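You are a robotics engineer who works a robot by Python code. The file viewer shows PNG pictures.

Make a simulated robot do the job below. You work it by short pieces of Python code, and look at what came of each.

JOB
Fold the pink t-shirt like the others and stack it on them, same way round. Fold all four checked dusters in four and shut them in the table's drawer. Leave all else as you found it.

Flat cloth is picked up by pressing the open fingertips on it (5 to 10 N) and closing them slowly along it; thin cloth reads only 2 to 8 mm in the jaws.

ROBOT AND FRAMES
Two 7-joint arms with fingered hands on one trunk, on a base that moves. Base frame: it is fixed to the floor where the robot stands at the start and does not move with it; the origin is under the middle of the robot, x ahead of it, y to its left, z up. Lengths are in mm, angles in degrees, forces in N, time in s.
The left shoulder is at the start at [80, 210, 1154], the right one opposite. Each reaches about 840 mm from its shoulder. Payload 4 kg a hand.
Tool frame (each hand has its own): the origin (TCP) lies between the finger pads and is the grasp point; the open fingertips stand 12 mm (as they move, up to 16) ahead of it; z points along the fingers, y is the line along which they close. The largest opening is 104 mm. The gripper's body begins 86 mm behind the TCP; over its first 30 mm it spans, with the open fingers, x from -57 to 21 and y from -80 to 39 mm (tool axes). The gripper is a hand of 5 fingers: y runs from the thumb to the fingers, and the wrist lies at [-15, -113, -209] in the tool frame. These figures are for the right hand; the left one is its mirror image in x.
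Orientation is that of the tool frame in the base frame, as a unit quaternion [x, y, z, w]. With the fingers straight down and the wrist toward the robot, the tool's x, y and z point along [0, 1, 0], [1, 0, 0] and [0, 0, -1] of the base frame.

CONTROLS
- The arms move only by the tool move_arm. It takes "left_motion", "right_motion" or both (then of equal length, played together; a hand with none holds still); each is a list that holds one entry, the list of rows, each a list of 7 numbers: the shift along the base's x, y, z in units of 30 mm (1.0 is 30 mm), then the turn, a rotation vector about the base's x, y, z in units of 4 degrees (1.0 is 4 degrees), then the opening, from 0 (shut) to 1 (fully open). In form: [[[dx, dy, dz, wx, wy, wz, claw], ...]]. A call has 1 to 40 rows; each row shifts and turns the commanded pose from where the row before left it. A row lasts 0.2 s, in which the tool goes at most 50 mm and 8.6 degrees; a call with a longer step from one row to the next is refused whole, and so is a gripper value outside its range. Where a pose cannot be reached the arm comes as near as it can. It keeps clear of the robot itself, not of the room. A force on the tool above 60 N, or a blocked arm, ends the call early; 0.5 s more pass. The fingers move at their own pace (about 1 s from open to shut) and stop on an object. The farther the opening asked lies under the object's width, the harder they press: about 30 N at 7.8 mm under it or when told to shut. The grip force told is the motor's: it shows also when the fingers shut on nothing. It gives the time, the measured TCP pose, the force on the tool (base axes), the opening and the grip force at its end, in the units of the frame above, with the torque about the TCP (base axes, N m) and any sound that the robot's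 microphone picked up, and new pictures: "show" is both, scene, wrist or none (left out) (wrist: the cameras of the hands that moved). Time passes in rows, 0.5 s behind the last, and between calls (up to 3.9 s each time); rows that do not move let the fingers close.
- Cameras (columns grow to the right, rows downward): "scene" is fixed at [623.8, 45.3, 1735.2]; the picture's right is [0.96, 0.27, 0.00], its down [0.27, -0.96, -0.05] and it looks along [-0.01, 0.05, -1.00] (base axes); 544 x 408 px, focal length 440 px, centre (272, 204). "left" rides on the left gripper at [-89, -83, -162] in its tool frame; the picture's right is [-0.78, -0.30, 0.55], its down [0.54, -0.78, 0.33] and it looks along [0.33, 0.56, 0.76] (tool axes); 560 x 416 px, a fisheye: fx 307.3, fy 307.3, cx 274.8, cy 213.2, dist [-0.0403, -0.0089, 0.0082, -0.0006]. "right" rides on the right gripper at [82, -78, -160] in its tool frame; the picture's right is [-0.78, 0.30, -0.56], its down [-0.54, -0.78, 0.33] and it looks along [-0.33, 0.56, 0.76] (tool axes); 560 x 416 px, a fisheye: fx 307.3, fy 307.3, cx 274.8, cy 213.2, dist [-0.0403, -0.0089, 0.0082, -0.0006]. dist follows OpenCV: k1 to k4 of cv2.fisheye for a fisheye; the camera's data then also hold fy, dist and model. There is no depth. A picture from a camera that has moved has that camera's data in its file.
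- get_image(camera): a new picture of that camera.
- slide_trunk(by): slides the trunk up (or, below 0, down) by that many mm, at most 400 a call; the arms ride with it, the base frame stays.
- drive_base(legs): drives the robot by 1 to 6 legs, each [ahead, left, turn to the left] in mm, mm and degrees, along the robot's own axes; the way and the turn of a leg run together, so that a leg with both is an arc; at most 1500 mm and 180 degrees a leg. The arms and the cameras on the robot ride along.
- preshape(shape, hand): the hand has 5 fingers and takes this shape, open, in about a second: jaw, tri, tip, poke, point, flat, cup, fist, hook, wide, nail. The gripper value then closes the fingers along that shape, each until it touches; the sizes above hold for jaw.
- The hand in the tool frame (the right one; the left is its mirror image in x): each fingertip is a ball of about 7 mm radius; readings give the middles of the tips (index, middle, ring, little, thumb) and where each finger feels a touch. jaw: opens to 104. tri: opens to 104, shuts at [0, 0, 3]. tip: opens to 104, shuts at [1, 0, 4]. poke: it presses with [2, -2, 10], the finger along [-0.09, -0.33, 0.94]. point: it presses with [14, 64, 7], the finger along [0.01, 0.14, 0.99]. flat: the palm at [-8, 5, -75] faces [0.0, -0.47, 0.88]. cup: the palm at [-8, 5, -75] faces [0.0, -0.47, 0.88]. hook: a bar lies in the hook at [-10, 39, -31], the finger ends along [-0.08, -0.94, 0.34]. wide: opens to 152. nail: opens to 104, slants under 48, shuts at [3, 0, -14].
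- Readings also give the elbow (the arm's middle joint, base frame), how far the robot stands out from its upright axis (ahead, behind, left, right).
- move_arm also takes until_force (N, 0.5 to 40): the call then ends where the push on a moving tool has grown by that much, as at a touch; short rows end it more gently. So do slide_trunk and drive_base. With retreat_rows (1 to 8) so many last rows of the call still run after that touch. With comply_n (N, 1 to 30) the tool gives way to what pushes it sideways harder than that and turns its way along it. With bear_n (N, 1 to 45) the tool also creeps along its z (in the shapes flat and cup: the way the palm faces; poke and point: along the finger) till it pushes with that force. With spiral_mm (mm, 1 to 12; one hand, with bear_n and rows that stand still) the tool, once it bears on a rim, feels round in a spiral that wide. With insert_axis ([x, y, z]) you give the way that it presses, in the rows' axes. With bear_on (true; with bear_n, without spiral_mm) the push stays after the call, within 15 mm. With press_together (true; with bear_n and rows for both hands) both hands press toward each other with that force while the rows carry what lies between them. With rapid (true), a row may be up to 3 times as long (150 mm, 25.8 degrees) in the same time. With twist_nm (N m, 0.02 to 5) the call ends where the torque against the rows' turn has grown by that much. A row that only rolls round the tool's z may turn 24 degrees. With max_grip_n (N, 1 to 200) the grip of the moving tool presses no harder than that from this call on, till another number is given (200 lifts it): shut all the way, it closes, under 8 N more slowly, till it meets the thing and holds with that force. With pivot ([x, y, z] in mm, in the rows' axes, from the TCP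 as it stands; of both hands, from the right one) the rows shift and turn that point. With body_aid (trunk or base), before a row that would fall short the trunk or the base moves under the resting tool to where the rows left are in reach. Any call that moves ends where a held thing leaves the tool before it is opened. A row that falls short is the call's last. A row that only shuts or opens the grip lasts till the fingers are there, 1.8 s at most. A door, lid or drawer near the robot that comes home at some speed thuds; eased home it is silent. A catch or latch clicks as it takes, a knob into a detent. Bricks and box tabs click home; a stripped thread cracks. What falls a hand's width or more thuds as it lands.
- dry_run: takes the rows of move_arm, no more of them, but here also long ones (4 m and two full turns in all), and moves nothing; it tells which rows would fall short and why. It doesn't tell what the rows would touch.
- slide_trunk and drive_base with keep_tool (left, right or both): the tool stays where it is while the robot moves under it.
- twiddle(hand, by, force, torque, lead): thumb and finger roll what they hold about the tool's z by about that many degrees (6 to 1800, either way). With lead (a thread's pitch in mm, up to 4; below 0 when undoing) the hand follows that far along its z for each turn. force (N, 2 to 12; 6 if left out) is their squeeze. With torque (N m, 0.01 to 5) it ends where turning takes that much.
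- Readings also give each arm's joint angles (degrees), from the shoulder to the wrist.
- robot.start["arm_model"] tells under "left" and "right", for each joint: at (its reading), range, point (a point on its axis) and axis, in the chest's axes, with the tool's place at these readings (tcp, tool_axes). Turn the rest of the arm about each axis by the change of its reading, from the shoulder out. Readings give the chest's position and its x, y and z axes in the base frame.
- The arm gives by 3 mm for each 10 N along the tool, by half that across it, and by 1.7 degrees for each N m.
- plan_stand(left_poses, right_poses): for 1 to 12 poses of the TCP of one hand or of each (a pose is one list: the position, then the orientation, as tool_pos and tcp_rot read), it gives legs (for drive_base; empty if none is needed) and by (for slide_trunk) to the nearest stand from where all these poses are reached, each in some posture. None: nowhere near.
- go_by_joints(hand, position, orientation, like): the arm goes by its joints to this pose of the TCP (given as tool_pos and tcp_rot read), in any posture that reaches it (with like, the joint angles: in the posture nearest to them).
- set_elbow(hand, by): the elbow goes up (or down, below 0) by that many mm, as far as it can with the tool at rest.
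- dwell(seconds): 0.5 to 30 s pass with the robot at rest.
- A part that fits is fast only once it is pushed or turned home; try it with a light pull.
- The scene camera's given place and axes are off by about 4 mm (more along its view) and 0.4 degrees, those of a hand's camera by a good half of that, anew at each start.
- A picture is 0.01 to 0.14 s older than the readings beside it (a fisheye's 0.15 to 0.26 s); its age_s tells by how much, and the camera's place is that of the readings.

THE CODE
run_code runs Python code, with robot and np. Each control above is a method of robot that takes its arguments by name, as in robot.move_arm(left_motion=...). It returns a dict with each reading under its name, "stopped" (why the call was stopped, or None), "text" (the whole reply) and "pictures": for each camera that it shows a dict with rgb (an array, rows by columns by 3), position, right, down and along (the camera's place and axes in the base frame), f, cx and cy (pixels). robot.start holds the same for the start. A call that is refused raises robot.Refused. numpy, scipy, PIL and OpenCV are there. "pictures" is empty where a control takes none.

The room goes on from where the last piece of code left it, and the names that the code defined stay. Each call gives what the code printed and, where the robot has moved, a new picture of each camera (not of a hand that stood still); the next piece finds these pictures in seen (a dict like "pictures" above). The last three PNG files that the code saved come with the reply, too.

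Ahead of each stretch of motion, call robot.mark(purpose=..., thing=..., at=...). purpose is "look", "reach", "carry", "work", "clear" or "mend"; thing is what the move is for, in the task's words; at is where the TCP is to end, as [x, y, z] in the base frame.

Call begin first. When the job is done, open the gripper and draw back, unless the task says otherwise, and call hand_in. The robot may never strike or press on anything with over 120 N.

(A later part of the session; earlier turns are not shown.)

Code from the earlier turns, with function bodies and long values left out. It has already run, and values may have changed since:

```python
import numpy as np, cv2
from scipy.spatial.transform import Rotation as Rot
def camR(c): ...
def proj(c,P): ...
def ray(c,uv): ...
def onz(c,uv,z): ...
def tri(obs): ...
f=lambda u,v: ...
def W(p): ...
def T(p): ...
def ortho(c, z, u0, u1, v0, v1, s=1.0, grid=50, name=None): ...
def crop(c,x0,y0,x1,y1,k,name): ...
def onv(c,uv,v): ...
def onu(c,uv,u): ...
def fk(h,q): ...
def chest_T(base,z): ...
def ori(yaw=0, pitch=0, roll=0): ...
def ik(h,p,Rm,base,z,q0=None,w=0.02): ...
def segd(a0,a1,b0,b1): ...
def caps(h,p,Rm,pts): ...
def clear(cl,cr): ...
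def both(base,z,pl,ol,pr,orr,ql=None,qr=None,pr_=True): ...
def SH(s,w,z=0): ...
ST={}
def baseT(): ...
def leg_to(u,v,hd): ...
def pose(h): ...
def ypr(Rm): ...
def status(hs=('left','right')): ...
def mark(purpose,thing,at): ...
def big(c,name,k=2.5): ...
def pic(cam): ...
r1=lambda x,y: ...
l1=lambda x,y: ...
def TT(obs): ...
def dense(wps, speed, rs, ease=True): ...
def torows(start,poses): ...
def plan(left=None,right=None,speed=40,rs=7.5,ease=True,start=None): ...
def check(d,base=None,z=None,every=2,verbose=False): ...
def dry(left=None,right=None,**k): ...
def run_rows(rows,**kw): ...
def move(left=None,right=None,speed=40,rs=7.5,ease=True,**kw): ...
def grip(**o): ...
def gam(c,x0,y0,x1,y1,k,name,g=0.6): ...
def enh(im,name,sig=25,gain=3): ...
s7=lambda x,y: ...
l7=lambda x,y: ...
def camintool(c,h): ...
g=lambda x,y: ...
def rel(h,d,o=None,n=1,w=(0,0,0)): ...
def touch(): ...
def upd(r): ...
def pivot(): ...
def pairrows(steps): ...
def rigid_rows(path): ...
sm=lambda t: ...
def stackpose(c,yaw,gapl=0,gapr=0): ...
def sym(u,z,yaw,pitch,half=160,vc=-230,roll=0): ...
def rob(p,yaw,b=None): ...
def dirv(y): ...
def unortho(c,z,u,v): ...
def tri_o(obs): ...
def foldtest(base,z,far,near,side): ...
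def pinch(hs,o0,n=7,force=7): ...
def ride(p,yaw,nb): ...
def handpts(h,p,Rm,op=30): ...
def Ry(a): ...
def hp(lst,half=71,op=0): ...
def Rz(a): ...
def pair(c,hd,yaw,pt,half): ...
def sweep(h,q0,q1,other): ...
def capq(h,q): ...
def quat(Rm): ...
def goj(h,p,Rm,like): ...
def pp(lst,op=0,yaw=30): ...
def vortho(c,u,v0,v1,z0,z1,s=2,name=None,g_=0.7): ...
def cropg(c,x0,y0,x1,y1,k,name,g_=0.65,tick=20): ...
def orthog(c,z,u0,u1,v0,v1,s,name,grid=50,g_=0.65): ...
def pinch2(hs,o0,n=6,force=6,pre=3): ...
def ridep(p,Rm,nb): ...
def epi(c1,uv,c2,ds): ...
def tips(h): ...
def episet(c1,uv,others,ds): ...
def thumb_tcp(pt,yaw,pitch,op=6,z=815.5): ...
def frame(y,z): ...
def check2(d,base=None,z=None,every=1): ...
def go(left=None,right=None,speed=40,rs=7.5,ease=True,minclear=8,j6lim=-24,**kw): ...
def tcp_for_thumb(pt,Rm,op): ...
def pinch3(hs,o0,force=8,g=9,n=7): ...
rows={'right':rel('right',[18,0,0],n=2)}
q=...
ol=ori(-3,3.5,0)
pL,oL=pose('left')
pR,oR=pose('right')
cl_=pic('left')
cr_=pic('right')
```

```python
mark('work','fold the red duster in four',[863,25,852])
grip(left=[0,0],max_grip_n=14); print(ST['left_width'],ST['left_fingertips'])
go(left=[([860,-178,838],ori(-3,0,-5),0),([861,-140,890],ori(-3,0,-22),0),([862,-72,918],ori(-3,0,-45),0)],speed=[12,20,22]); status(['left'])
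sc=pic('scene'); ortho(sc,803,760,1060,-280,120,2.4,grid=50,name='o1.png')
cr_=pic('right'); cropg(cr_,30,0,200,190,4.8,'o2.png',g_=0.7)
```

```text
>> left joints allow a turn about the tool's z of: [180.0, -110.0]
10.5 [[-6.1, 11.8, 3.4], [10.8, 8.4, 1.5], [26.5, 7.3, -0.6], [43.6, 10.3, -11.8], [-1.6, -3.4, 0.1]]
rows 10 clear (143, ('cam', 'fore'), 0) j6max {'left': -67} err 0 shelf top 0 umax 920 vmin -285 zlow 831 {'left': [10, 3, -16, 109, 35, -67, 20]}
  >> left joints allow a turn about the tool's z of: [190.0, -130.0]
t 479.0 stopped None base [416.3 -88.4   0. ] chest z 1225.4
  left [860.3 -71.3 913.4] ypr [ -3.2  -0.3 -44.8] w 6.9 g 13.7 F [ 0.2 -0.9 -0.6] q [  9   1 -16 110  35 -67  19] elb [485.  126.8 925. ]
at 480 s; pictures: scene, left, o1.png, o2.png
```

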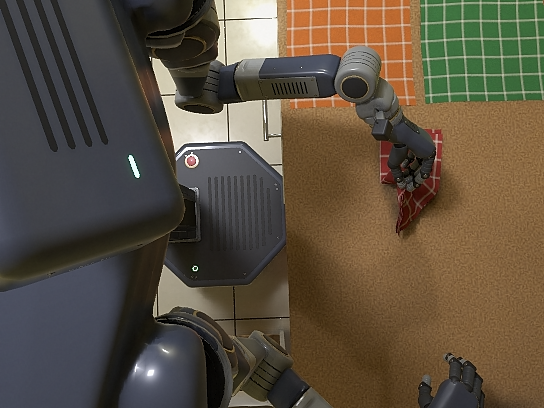

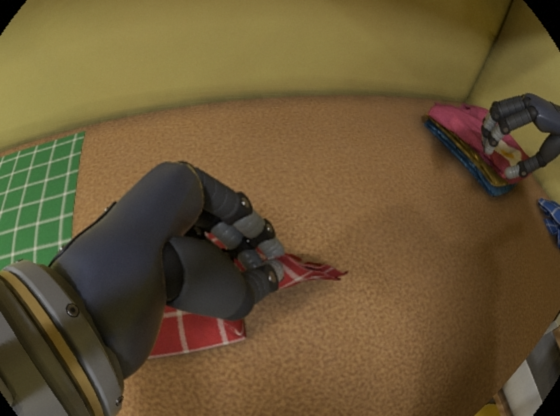

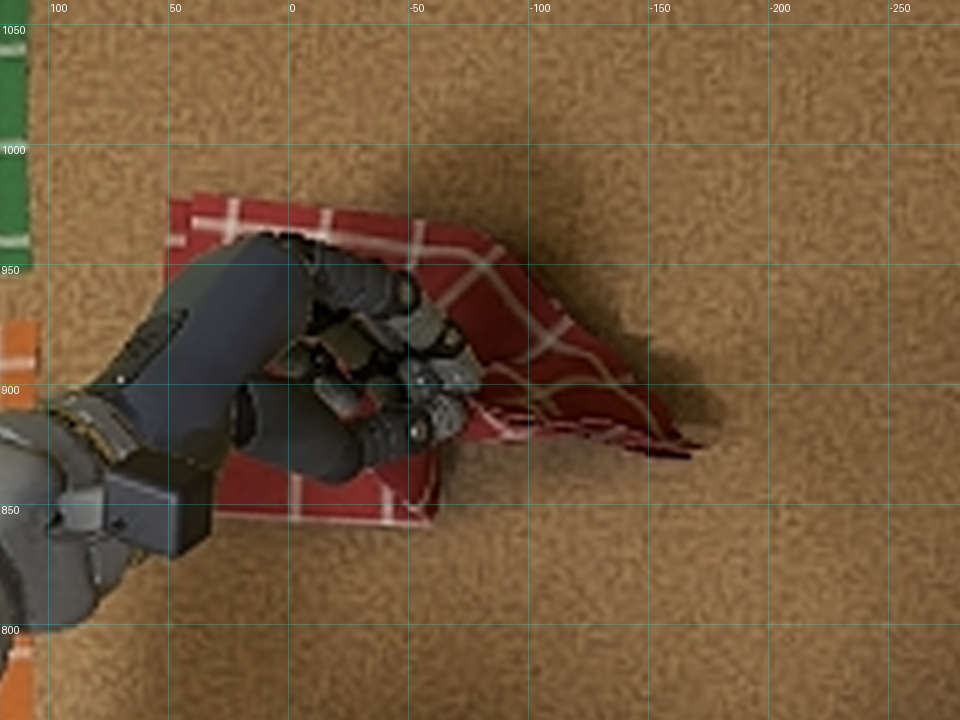

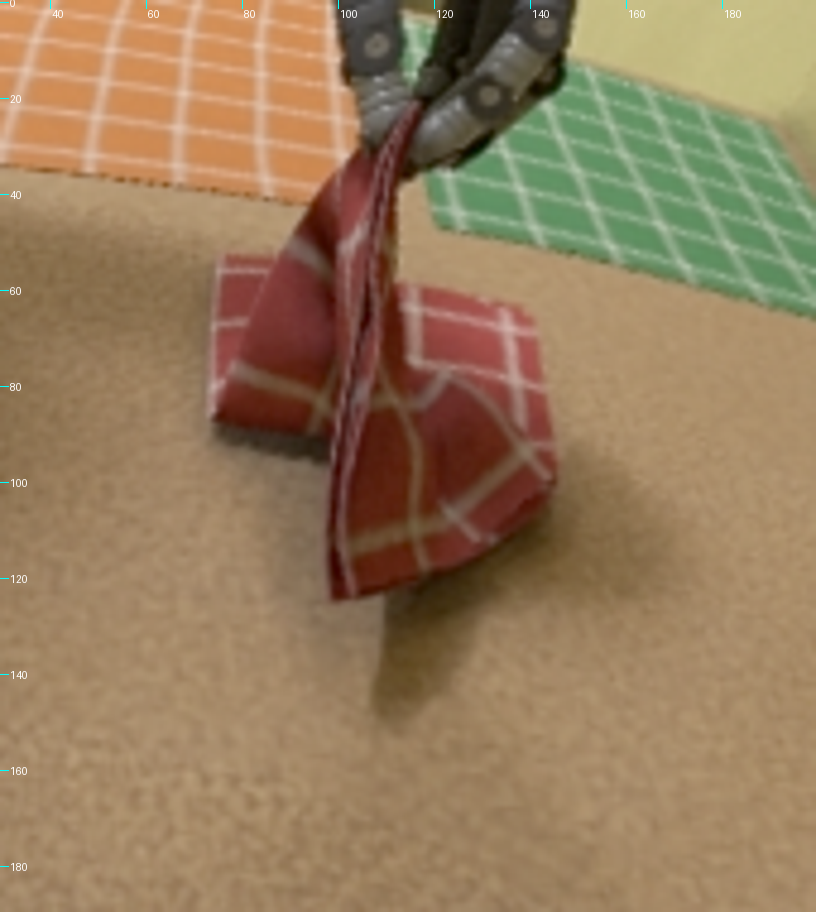

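```python
def Rx(a): return Rot.from_euler('x',a,degrees=True).as_matrix()
wl=[([864,-55,915],ori(42,0,-52),0),([866,-12,892],Rx(-20)@ori(80,0,-56),0),([865,24,852],Rx(-48)@ori(86,0,-60),0)]
rows,d=plan(left=wl,speed=20); check2(d); check(d,verbose=True)
print([min(round(a[2]-r_) for a,r_ in handpts('left',x[0],x[1],0)) for x in d['left']])
r=robot.dry_run(left_motion=[rows['left']]); print(r['text'][:500])
```

```text
rows 17 clear (216, ('fore', 'up'), 11) j6max {'left': -46} err 0 shelf top 0 umax 915 vmin -100 zlow 808 {'left': [25, -22, -39, 110, -30, -48, 148]}
0 [  9   0 -17 111  32 -64  23] [ 46  28  -9  89  59 -98 -64] (296, ('up', 'up'))
2 [  8  -8 -22 115  14 -53  41] [ 46  28  -9  89  59 -98 -64] (296, ('up', 'up'))
4 [ 10 -13 -32 117 -11 -46  67] [ 46  28  -9  89  59 -98 -64] (288, ('fore', 'up'))
6 [ 14 -15 -43 115 -37 -49  96] [ 46  28  -9  89  59 -98 -64] (251, ('fore', 'up'))
8 [ 17 -15 -49 113 -48 -55 118] [ 46  28  -9  89  59 -98 -64] (233, ('fore', 'up'))
10 [ 20 -13 -56 110 -54 -64 136] [ 46  28  -9  89  59 -98 -64] (220, ('fore', 'up'))
12 [ 24 -12 -58 109 -53 -69 148] [ 46  28  -9  89  59 -98 -64] (222, ('fore', 'up'))
14 [ 25 -19 -48 110 -42 -56 149] [ 46  28  -9  89  59 -98 -64] (260, ('fore', 'up'))
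16 [ 26 -22 -40 110 -30 -48 148] [ 46  28  -9  89  59 -98 -64] (287, ('fore', 'up'))
rows 17 clear (220, ('fore', 'up'), 10) {'left': {'err': 0, 'elbz': 926, 'umax': 915, 'vmin': -95, 'wristtop': 1110, 'q': [26, -22, -40, 110, -30, -48, 148]}}
[887, 886, 886, 885, 885, 884, 882, 879, 875, 869, 864, 858, 851, 843, 833, 819, 813]
every row is in reach
left fingertips at the last pose, as now bent (base frame): [[819.0, 298.0, 846.0], [814.0, 284.0, 839.0], [808.0, 270.0, 832.0], [792.0, 263.0, 824.0], [817.0, 286.0, 854.0]]
at 480 s; pictures: scene
```

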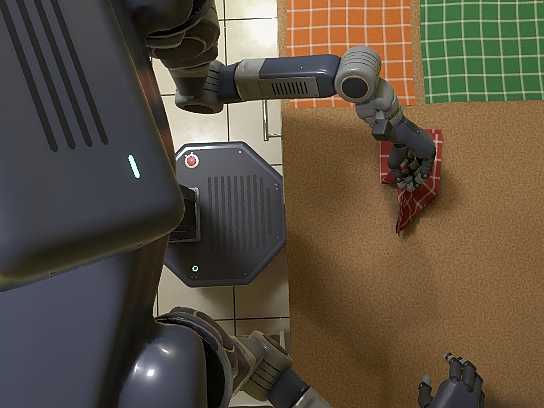

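```python
wl[-1]=(np.array([865,22,860.]),wl[-1][1],0)
go(left=wl,speed=20); status(['left'])
sc=pic('scene'); ortho(sc,803,760,1060,-200,120,3,grid=50,name='o1.png')
cr_=pic('right'); cropg(cr_,30,0,200,140,5.4,'o2.png',g_=0.7)
```

```text
rows 17 clear (216, ('fore', 'up'), 11) j6max {'left': -46} err 0 shelf top 0 umax 915 vmin -100 zlow 816 {'left': [25, -21, -40, 111, -31, -50, 148]}
  >> left joints allow a turn about the tool's z of: [40.0, -90.0]
t 483.4 stopped None base [416.3 -88.4   0. ] chest z 1225.7
  left [865.   21.8 859.4] ypr [ 83.6 -47.6 -64.7] w 5.5 g 13.8 F [-0.4  0.8  1. ] q [ 27 -24 -41 112 -31 -48 147] elb [372.7  74.7 957. ]
at 483 s; pictures: scene, left, o1.png, o2.png
```

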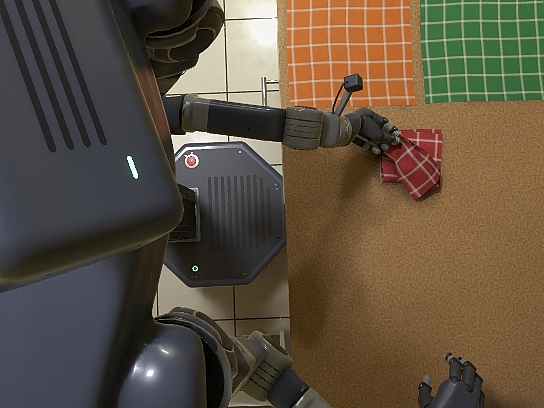

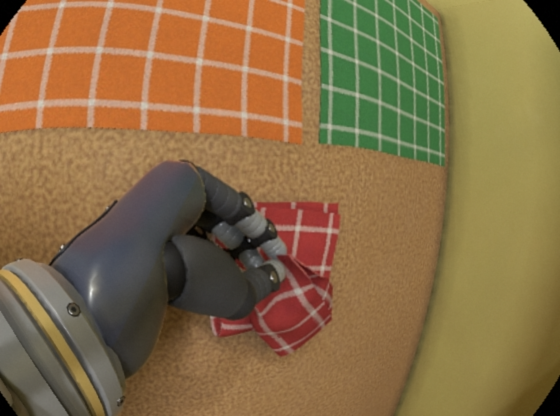

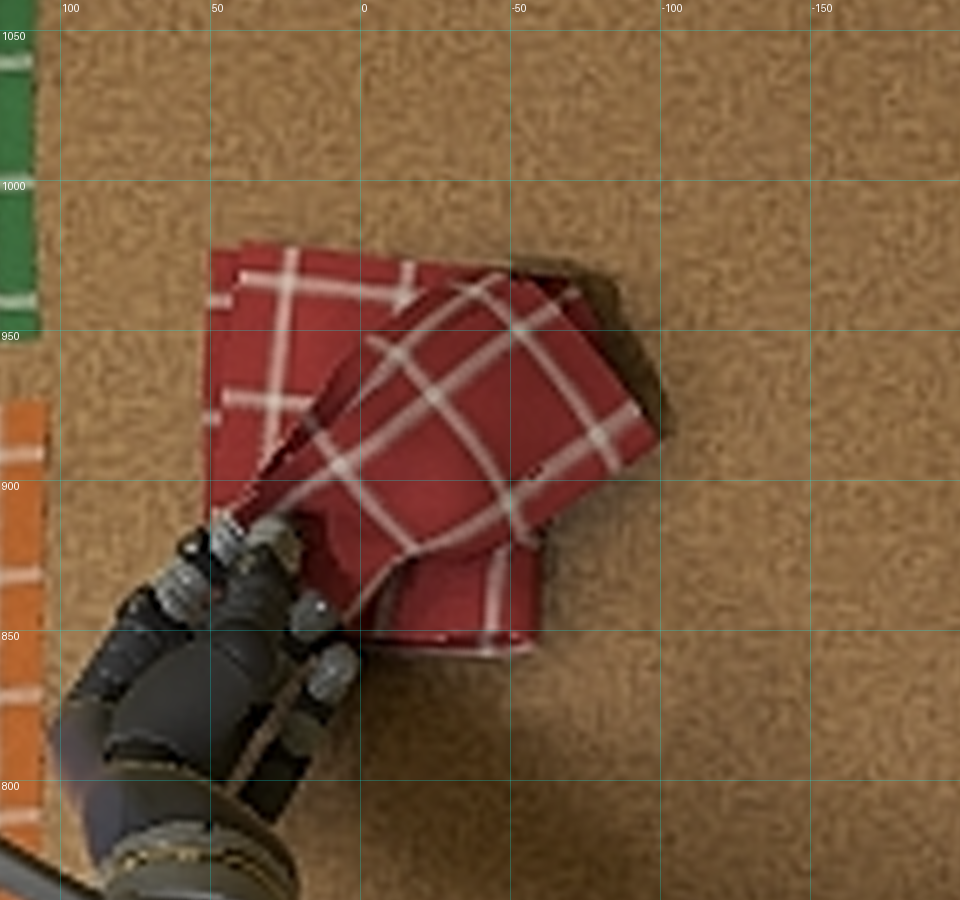

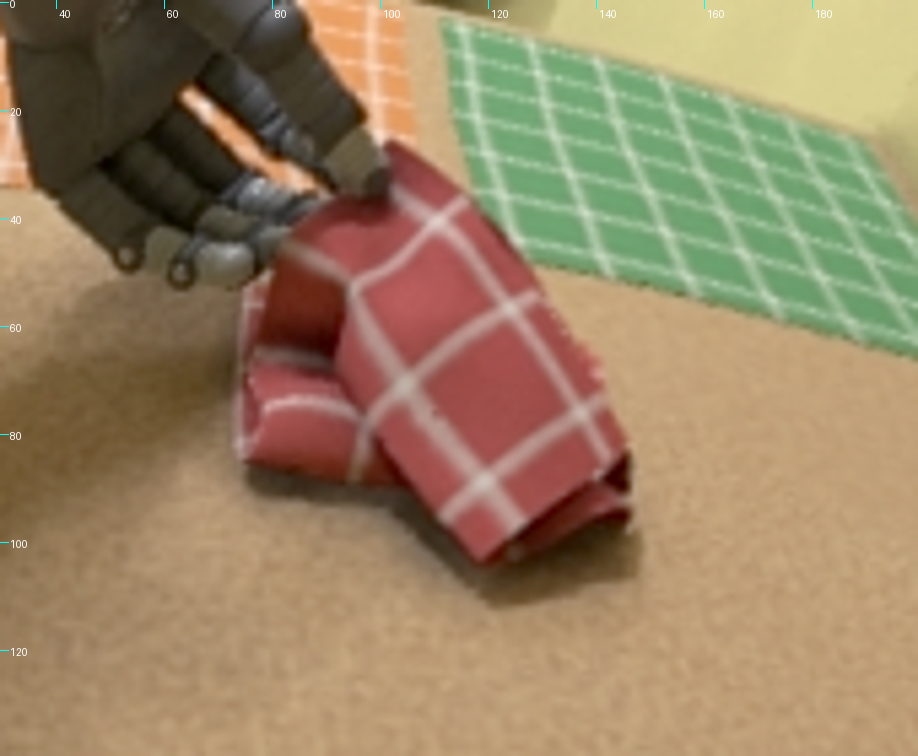

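```python
cl_=pic('left')
print('far corner',TT([(cr_,(146,84)),(sc,proj(sc,W([968,-45,803]))[0])]),'lobe',TT([(cr_,(119,104)),(cl_,(281,356)),(sc,proj(sc,W([915,-100,803]))[0])]))
cropg(cl_,200,190,360,370,5,'o1.png',g_=0.7)
p0,o0=pose('left')
for a,b in ((25,0),(40,0),(40,15),(50,20)):
    o=Rz(a)@Rx(b)@o0; q,e1,e2,pts=ik('left',p0,o,baseT(),1225,np.array(ST['left_joint angles'],float)); print(a,b,np.round(q),round(e1),round(e2),np.round(pts[3]),np.round(pts[5]))
```

```text
far corner (array([963.5, -47. , 817.9]), [array([-0.7, -0. ]), array([0.6, 0.1])]) lobe (array([913.5, -98. , 809.3]), [array([1.5, 0.3]), array([-2.7,  1.6]), array([ 0.2, -1.1])])
25 0 [ 65. -44. -68. 101. -74. -46. 172.] 0 0 [ 386.  -65. 1015.] [686. -60. 994.]
40 0 [ 82. -64. -64. 100. -90. -36. 172.] 20 6 [ 440. -148. 1104.] [ 715.  -64. 1018.]
40 15 [ 81. -48. -84.  92. -90. -66. 172.] 22 7 [ 440.  -96. 1025.] [ 740.  -98. 1022.]
50 20 [ 90. -45. -96.  86. -90. -82. 172.] 36 10 [ 474.  -90. 1012.] [ 773. -111. 1036.]
at 483 s; pictures: o1.png
```

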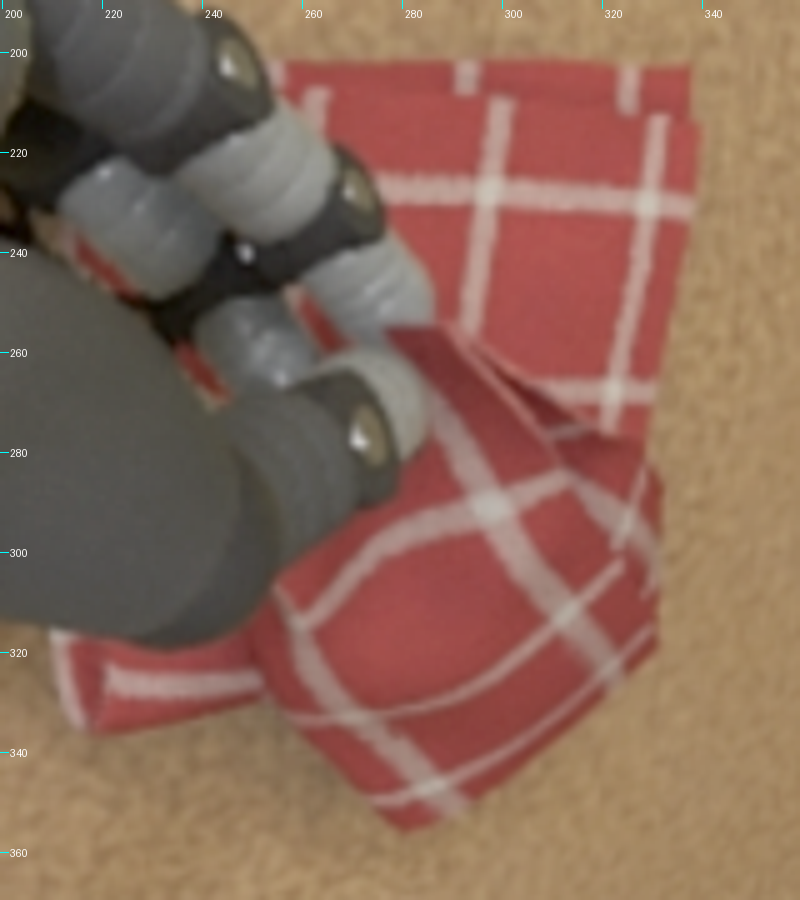

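```python
mark('mend','far corner of the red duster',[880,-190,900])
wl=[([866,-12,895],Rx(-20)@ori(78,0,-56),0),([863,-50,920],ori(38,0,-52),0),([860,-66,922],ori(0,0,-48),0)]
wr=[([890,-350,930],ori(30,12,10),40),([882,-280,915],ori(15,6,22),40),([878,-225,905],ori(5,2,32),40)]
go(left=wl,right=wr,speed=24); status()
sc=pic('scene'); cl_=pic('left'); cr_=pic('right'); ortho(sc,830,780,1020,-240,80,3,grid=50,name='o1.png')
cropg(cr_,60,150,330,400,3.4,'o2.png',g_=0.7); cropg(cl_,230,180,420,350,4.8,'o3.png',g_=0.7)
```

```text
rows 17 clear (117, ('fing', 'fing'), 16) j6max {'left': -46, 'right': -80} err 0 shelf top 1041 umax 946 vmin -585 zlow 822 {'left': [10, 0, -15, 111, 37, -65, 20], 'right': [27, 8, -17, 107, 38, -80, 0]}
  >> left joints allow a turn about the tool's z of: [200.0, -130.0] | right joints allow a turn about the tool's z of: [70.0, -190.0]
t 487.3 stopped None base [416.3 -88.4   0. ] chest z 1225.7
  left [859.8 -65.8 922.7] ypr [  0.2  -0.1 -48.3] w 5.2 g 14.3 F [-1.  -1.7  0. ] q [  6  -1 -12 112  36 -65  21] elb [471.7 124.8 926. ]
  right [ 877.9 -224.5  905.1] ypr [ 5.1  1.7 31.7] w 37.9 g 0.0 F [-0.9  1.3 -0.5] q [ 27   7 -16 109  38 -81   0] elb [ 511.3 -308.1  926. ]
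at 487 s; pictures: scene, right, left, o1.png, o2.png, o3.png
```

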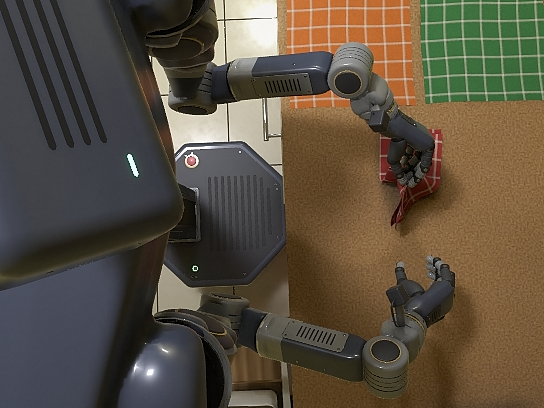

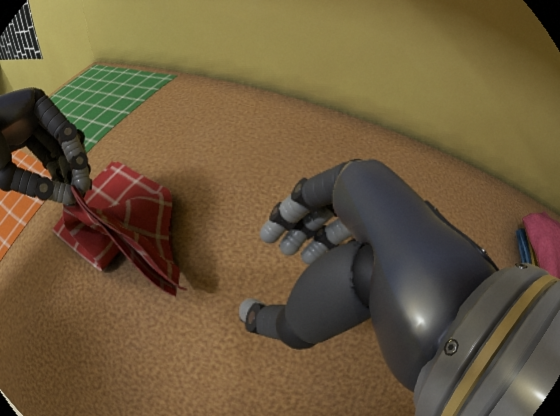

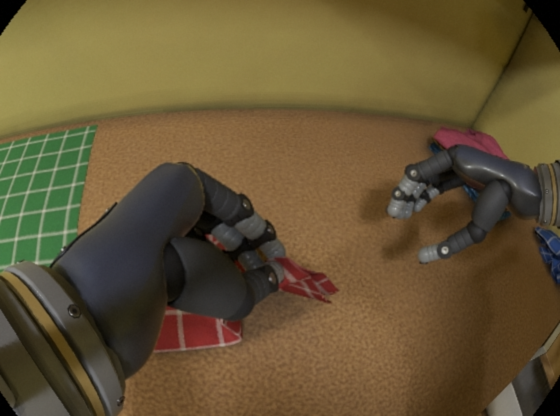

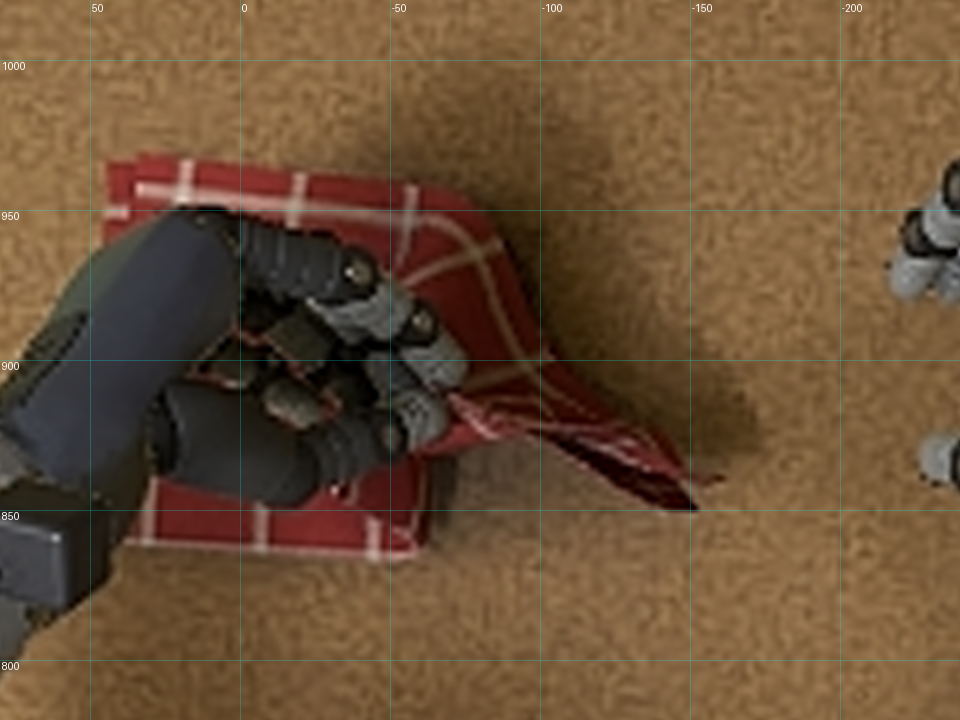

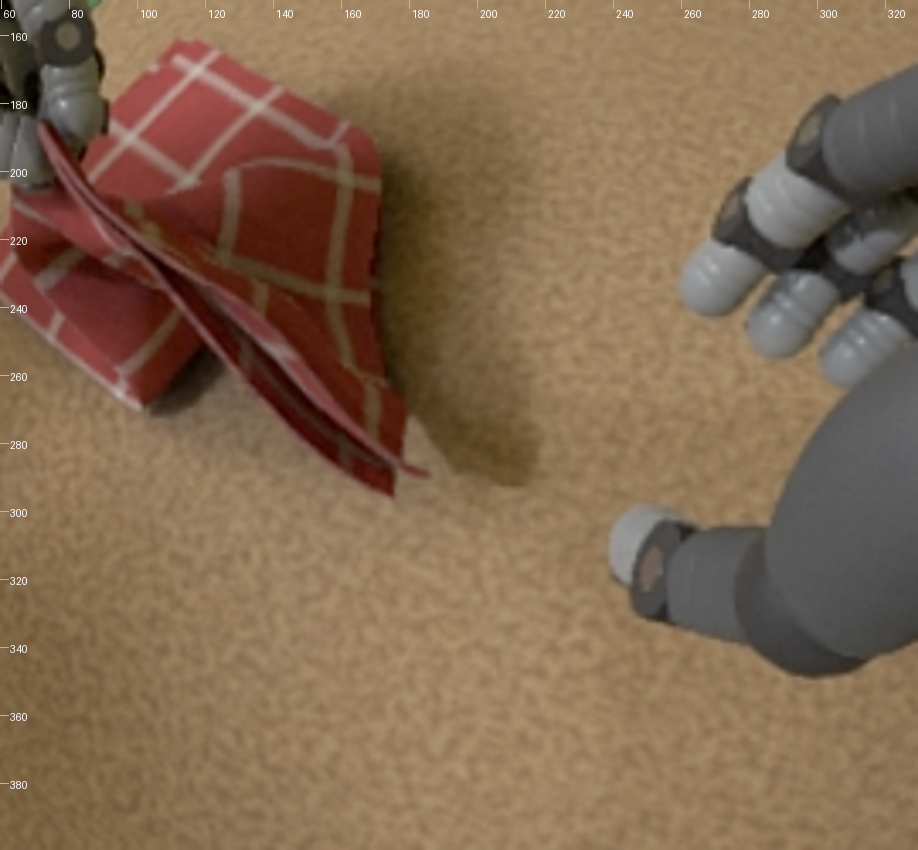

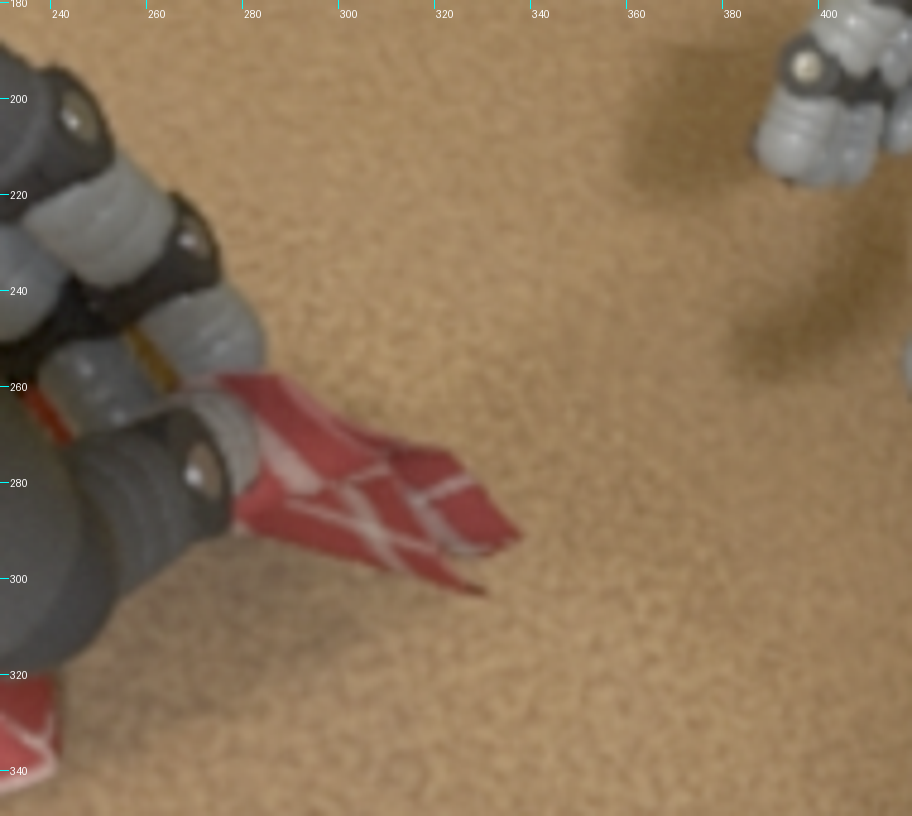

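```python
import inspect
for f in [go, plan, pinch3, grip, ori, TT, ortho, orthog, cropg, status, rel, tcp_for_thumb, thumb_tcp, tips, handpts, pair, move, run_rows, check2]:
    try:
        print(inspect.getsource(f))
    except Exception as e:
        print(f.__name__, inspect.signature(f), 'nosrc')
status()
```

```text
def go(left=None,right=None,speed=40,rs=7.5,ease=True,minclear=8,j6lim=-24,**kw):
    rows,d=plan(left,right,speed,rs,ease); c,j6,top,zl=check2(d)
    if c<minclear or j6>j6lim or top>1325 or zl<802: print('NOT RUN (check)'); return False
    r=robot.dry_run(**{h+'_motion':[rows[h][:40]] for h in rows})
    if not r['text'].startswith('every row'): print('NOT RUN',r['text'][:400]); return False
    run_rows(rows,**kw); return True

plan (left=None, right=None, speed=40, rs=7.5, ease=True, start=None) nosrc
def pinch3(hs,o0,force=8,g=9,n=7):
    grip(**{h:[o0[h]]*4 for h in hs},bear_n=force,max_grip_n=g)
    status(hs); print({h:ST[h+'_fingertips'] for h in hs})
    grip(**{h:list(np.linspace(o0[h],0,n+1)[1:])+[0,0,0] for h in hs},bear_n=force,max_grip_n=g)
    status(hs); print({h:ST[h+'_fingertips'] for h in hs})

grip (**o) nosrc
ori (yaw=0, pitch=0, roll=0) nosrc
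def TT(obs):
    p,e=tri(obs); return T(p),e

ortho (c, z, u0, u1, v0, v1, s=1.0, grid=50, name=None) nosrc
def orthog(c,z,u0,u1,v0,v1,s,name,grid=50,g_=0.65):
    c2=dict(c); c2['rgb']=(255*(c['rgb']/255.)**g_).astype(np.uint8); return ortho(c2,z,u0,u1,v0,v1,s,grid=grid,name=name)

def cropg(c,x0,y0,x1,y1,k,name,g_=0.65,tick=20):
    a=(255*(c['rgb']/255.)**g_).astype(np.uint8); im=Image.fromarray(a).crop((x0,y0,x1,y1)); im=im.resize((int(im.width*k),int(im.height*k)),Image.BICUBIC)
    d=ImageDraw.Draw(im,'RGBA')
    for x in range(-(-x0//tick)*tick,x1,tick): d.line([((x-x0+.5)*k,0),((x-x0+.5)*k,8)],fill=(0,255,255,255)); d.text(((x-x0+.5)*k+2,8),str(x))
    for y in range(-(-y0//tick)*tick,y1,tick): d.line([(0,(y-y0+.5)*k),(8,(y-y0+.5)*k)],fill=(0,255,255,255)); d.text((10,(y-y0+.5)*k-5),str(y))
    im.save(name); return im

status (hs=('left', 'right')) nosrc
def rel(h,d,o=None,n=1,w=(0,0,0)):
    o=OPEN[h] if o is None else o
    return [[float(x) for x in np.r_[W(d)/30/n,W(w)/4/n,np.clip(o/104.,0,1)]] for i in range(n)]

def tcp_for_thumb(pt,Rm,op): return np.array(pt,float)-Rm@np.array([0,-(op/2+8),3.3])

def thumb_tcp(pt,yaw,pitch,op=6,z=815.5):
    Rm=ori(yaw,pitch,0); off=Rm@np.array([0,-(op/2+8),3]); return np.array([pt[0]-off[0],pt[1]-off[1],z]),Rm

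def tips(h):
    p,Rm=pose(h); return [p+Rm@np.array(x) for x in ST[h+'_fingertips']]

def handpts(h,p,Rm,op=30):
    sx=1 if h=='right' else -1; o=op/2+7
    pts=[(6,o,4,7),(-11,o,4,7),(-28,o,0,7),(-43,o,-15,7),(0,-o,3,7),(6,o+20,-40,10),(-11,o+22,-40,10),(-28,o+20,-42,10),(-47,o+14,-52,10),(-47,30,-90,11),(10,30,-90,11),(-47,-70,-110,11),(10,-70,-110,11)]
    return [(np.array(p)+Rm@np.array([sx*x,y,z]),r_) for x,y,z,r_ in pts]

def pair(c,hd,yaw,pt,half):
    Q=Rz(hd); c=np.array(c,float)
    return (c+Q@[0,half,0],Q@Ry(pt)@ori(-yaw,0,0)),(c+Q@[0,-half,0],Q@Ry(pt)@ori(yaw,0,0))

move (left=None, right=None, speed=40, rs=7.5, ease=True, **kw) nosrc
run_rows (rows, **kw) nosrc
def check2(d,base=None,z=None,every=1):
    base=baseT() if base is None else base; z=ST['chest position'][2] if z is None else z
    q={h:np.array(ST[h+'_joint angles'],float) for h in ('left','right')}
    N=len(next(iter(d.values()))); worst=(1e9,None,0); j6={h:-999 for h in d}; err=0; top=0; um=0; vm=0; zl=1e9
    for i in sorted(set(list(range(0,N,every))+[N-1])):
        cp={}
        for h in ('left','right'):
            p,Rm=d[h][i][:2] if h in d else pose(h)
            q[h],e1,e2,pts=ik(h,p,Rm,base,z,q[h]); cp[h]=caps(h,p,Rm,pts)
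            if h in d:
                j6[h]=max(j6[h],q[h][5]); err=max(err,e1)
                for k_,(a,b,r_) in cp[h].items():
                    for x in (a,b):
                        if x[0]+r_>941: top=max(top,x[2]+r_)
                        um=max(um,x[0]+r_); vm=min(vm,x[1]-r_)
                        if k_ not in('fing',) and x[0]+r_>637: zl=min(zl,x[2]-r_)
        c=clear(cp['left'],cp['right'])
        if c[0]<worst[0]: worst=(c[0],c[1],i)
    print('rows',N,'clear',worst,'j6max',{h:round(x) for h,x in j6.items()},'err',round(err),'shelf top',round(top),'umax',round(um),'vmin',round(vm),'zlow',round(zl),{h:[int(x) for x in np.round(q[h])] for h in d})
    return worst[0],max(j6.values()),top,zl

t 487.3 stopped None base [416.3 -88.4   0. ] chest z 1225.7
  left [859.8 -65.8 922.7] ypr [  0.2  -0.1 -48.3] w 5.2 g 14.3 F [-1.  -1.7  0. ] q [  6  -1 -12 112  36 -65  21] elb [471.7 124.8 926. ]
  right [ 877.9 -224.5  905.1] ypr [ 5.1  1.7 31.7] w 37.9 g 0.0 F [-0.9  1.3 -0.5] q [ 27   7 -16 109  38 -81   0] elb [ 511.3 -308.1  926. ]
at 487 s; pictures: none, as the robot has not moved
```

```python
sc=pic('scene'); cl_=pic('left'); cr_=pic('right')
cropg(cr_,0,100,400,416,2.5,'a.png'); cropg(cl_,160,100,560,416,2.5,'b.png')
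orthog(sc,810,760,1060,-300,120,2.5,'c.png')
```

```text
at 487 s; pictures: a.png, b.png, c.png
```

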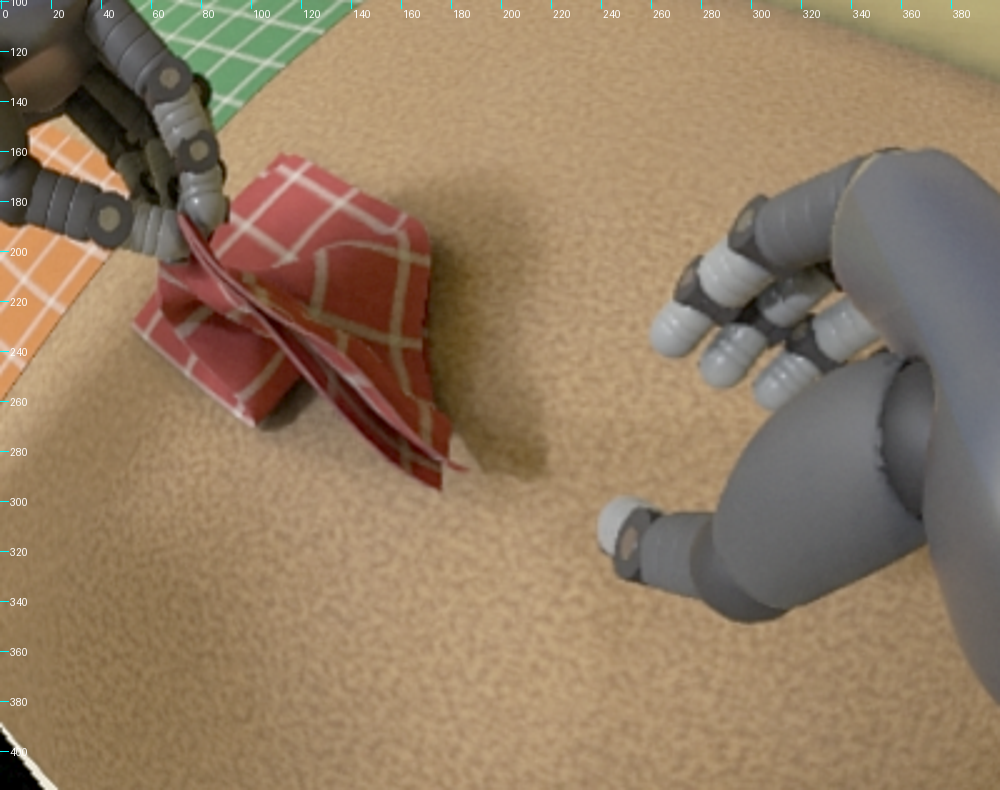

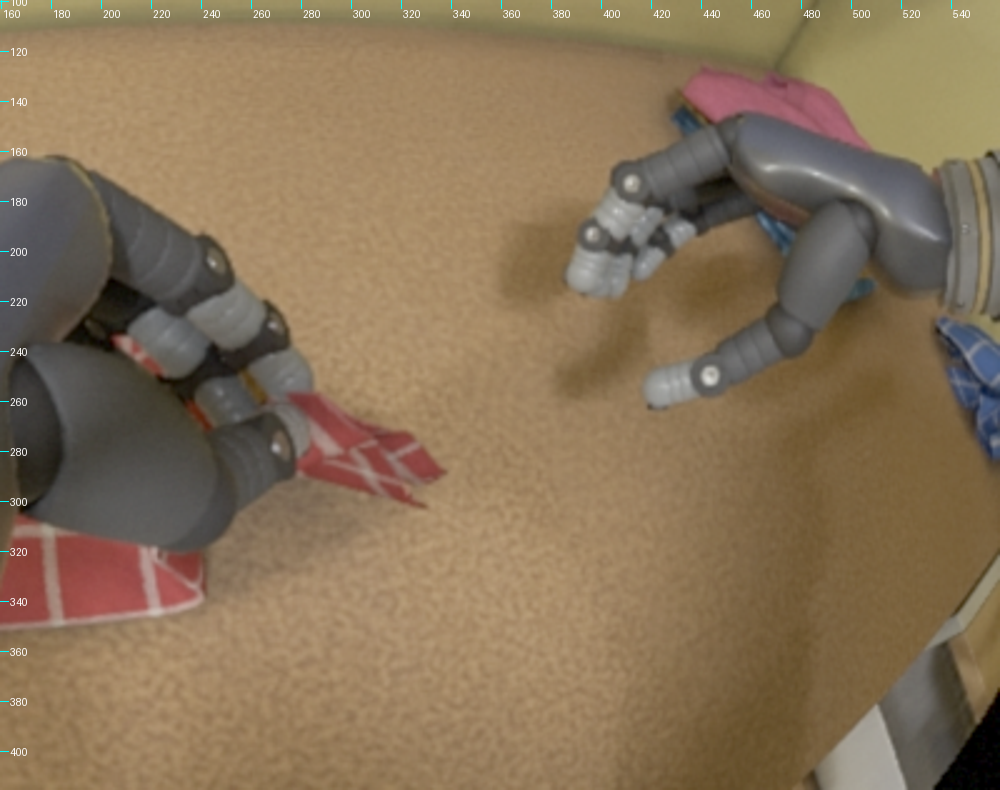

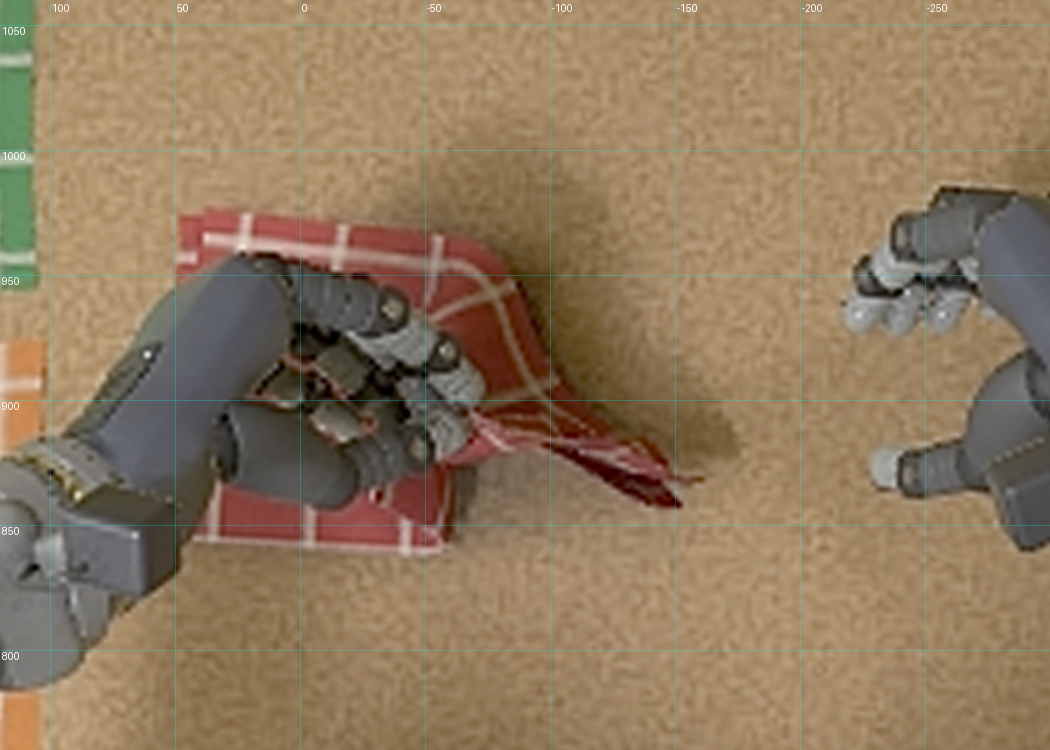

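```python
def s_uv(u,v,z=810): return proj(sc,W([u,v,z]))
for a,b,s in [((176,296),(331,303),(857.5,-152.5)),((186,288),(339,289),(868,-161))]:
    print(TT([(cr_,a),(cl_,b)]), TT([(cr_,a),(cl_,b),(sc,s_uv(*s))]), TT([(cr_,a),(sc,s_uv(*s))]))
# top of edge
print(TT([(cr_,(72,186)),(sc,s_uv(894,-69))]))
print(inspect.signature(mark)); print(tips('left'))
print(ori(15,0,38))
```

```text
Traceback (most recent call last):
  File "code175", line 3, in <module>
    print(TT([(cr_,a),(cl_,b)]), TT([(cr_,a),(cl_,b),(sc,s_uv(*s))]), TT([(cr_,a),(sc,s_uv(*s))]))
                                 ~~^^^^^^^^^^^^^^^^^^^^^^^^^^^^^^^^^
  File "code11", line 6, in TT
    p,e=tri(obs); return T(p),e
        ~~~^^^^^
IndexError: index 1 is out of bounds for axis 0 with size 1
at 487 s; pictures: none, as the robot has not moved
```

```python
def s_uv(u,v,z=810): return tuple(np.ravel(proj(sc,W([u,v,z]))))[:2]
print(s_uv(857,-152))
for a,b,s in [((176,296),(331,303),(857.5,-152.5)),((186,288),(339,289),(868,-161))]:
    print(TT([(cr_,a),(cl_,b)]), TT([(cr_,a),(cl_,b),(sc,s_uv(*s))]), TT([(cr_,a),(sc,s_uv(*s))]))
print(TT([(cr_,(72,186)),(sc,s_uv(894,-69))]))
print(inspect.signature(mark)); print(tips('left'))
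print(ori(15,0,38))
```

```text
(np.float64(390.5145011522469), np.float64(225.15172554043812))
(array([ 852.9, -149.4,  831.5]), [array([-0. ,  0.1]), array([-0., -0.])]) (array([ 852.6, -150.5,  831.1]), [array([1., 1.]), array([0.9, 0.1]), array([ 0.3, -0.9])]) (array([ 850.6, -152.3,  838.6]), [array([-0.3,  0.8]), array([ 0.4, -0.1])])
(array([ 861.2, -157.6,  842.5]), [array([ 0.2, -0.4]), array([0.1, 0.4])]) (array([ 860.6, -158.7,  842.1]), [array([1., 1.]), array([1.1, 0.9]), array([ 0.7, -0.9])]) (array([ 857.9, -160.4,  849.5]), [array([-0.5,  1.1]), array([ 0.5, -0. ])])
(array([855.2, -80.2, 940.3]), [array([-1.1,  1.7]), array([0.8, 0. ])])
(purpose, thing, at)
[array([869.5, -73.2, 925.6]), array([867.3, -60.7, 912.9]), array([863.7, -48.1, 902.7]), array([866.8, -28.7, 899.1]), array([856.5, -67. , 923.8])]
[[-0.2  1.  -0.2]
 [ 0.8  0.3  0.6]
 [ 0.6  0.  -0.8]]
at 487 s; pictures: none, as the robot has not moved
```

```python
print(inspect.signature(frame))
def fr(y,z):
    z=np.array(z,float); z/=np.linalg.norm(z); y=np.array(y,float); y-=z*(y@z); y/=np.linalg.norm(y); return np.c_[np.cross(y,z),y,z]
Rg=fr((0.97,-0.12,0.15),(0.2,0.68,-0.70)); print(Rg)
pg=np.array([865,-126,840.])
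mark('mend','far corner of the red duster',pg)
ok=go(right=[(pg-Rg[:,2]*48,Rg,40),(pg,Rg,40)],speed=22)
status()
sc=pic('scene'); cl_=pic('left'); cr_=pic('right')
cropg(cr_,100,100,460,416,2.8,'a.png'); cropg(cl_,160,100,560,416,2.5,'b.png')
orthog(sc,830,760,1060,-300,120,2.5,'c.png')
```

```text
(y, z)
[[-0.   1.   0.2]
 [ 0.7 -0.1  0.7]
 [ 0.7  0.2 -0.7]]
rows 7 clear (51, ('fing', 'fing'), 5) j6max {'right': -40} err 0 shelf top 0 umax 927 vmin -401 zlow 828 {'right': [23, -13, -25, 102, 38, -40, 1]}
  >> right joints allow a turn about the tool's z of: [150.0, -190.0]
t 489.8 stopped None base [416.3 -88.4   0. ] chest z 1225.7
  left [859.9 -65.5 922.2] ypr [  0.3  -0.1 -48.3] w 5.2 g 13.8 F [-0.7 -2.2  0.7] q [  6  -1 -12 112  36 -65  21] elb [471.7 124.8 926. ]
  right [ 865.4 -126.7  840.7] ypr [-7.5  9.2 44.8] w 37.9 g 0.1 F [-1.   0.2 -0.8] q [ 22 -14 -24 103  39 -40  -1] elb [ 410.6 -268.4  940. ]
at 490 s; pictures: scene, right, a.png, b.png, c.png
```

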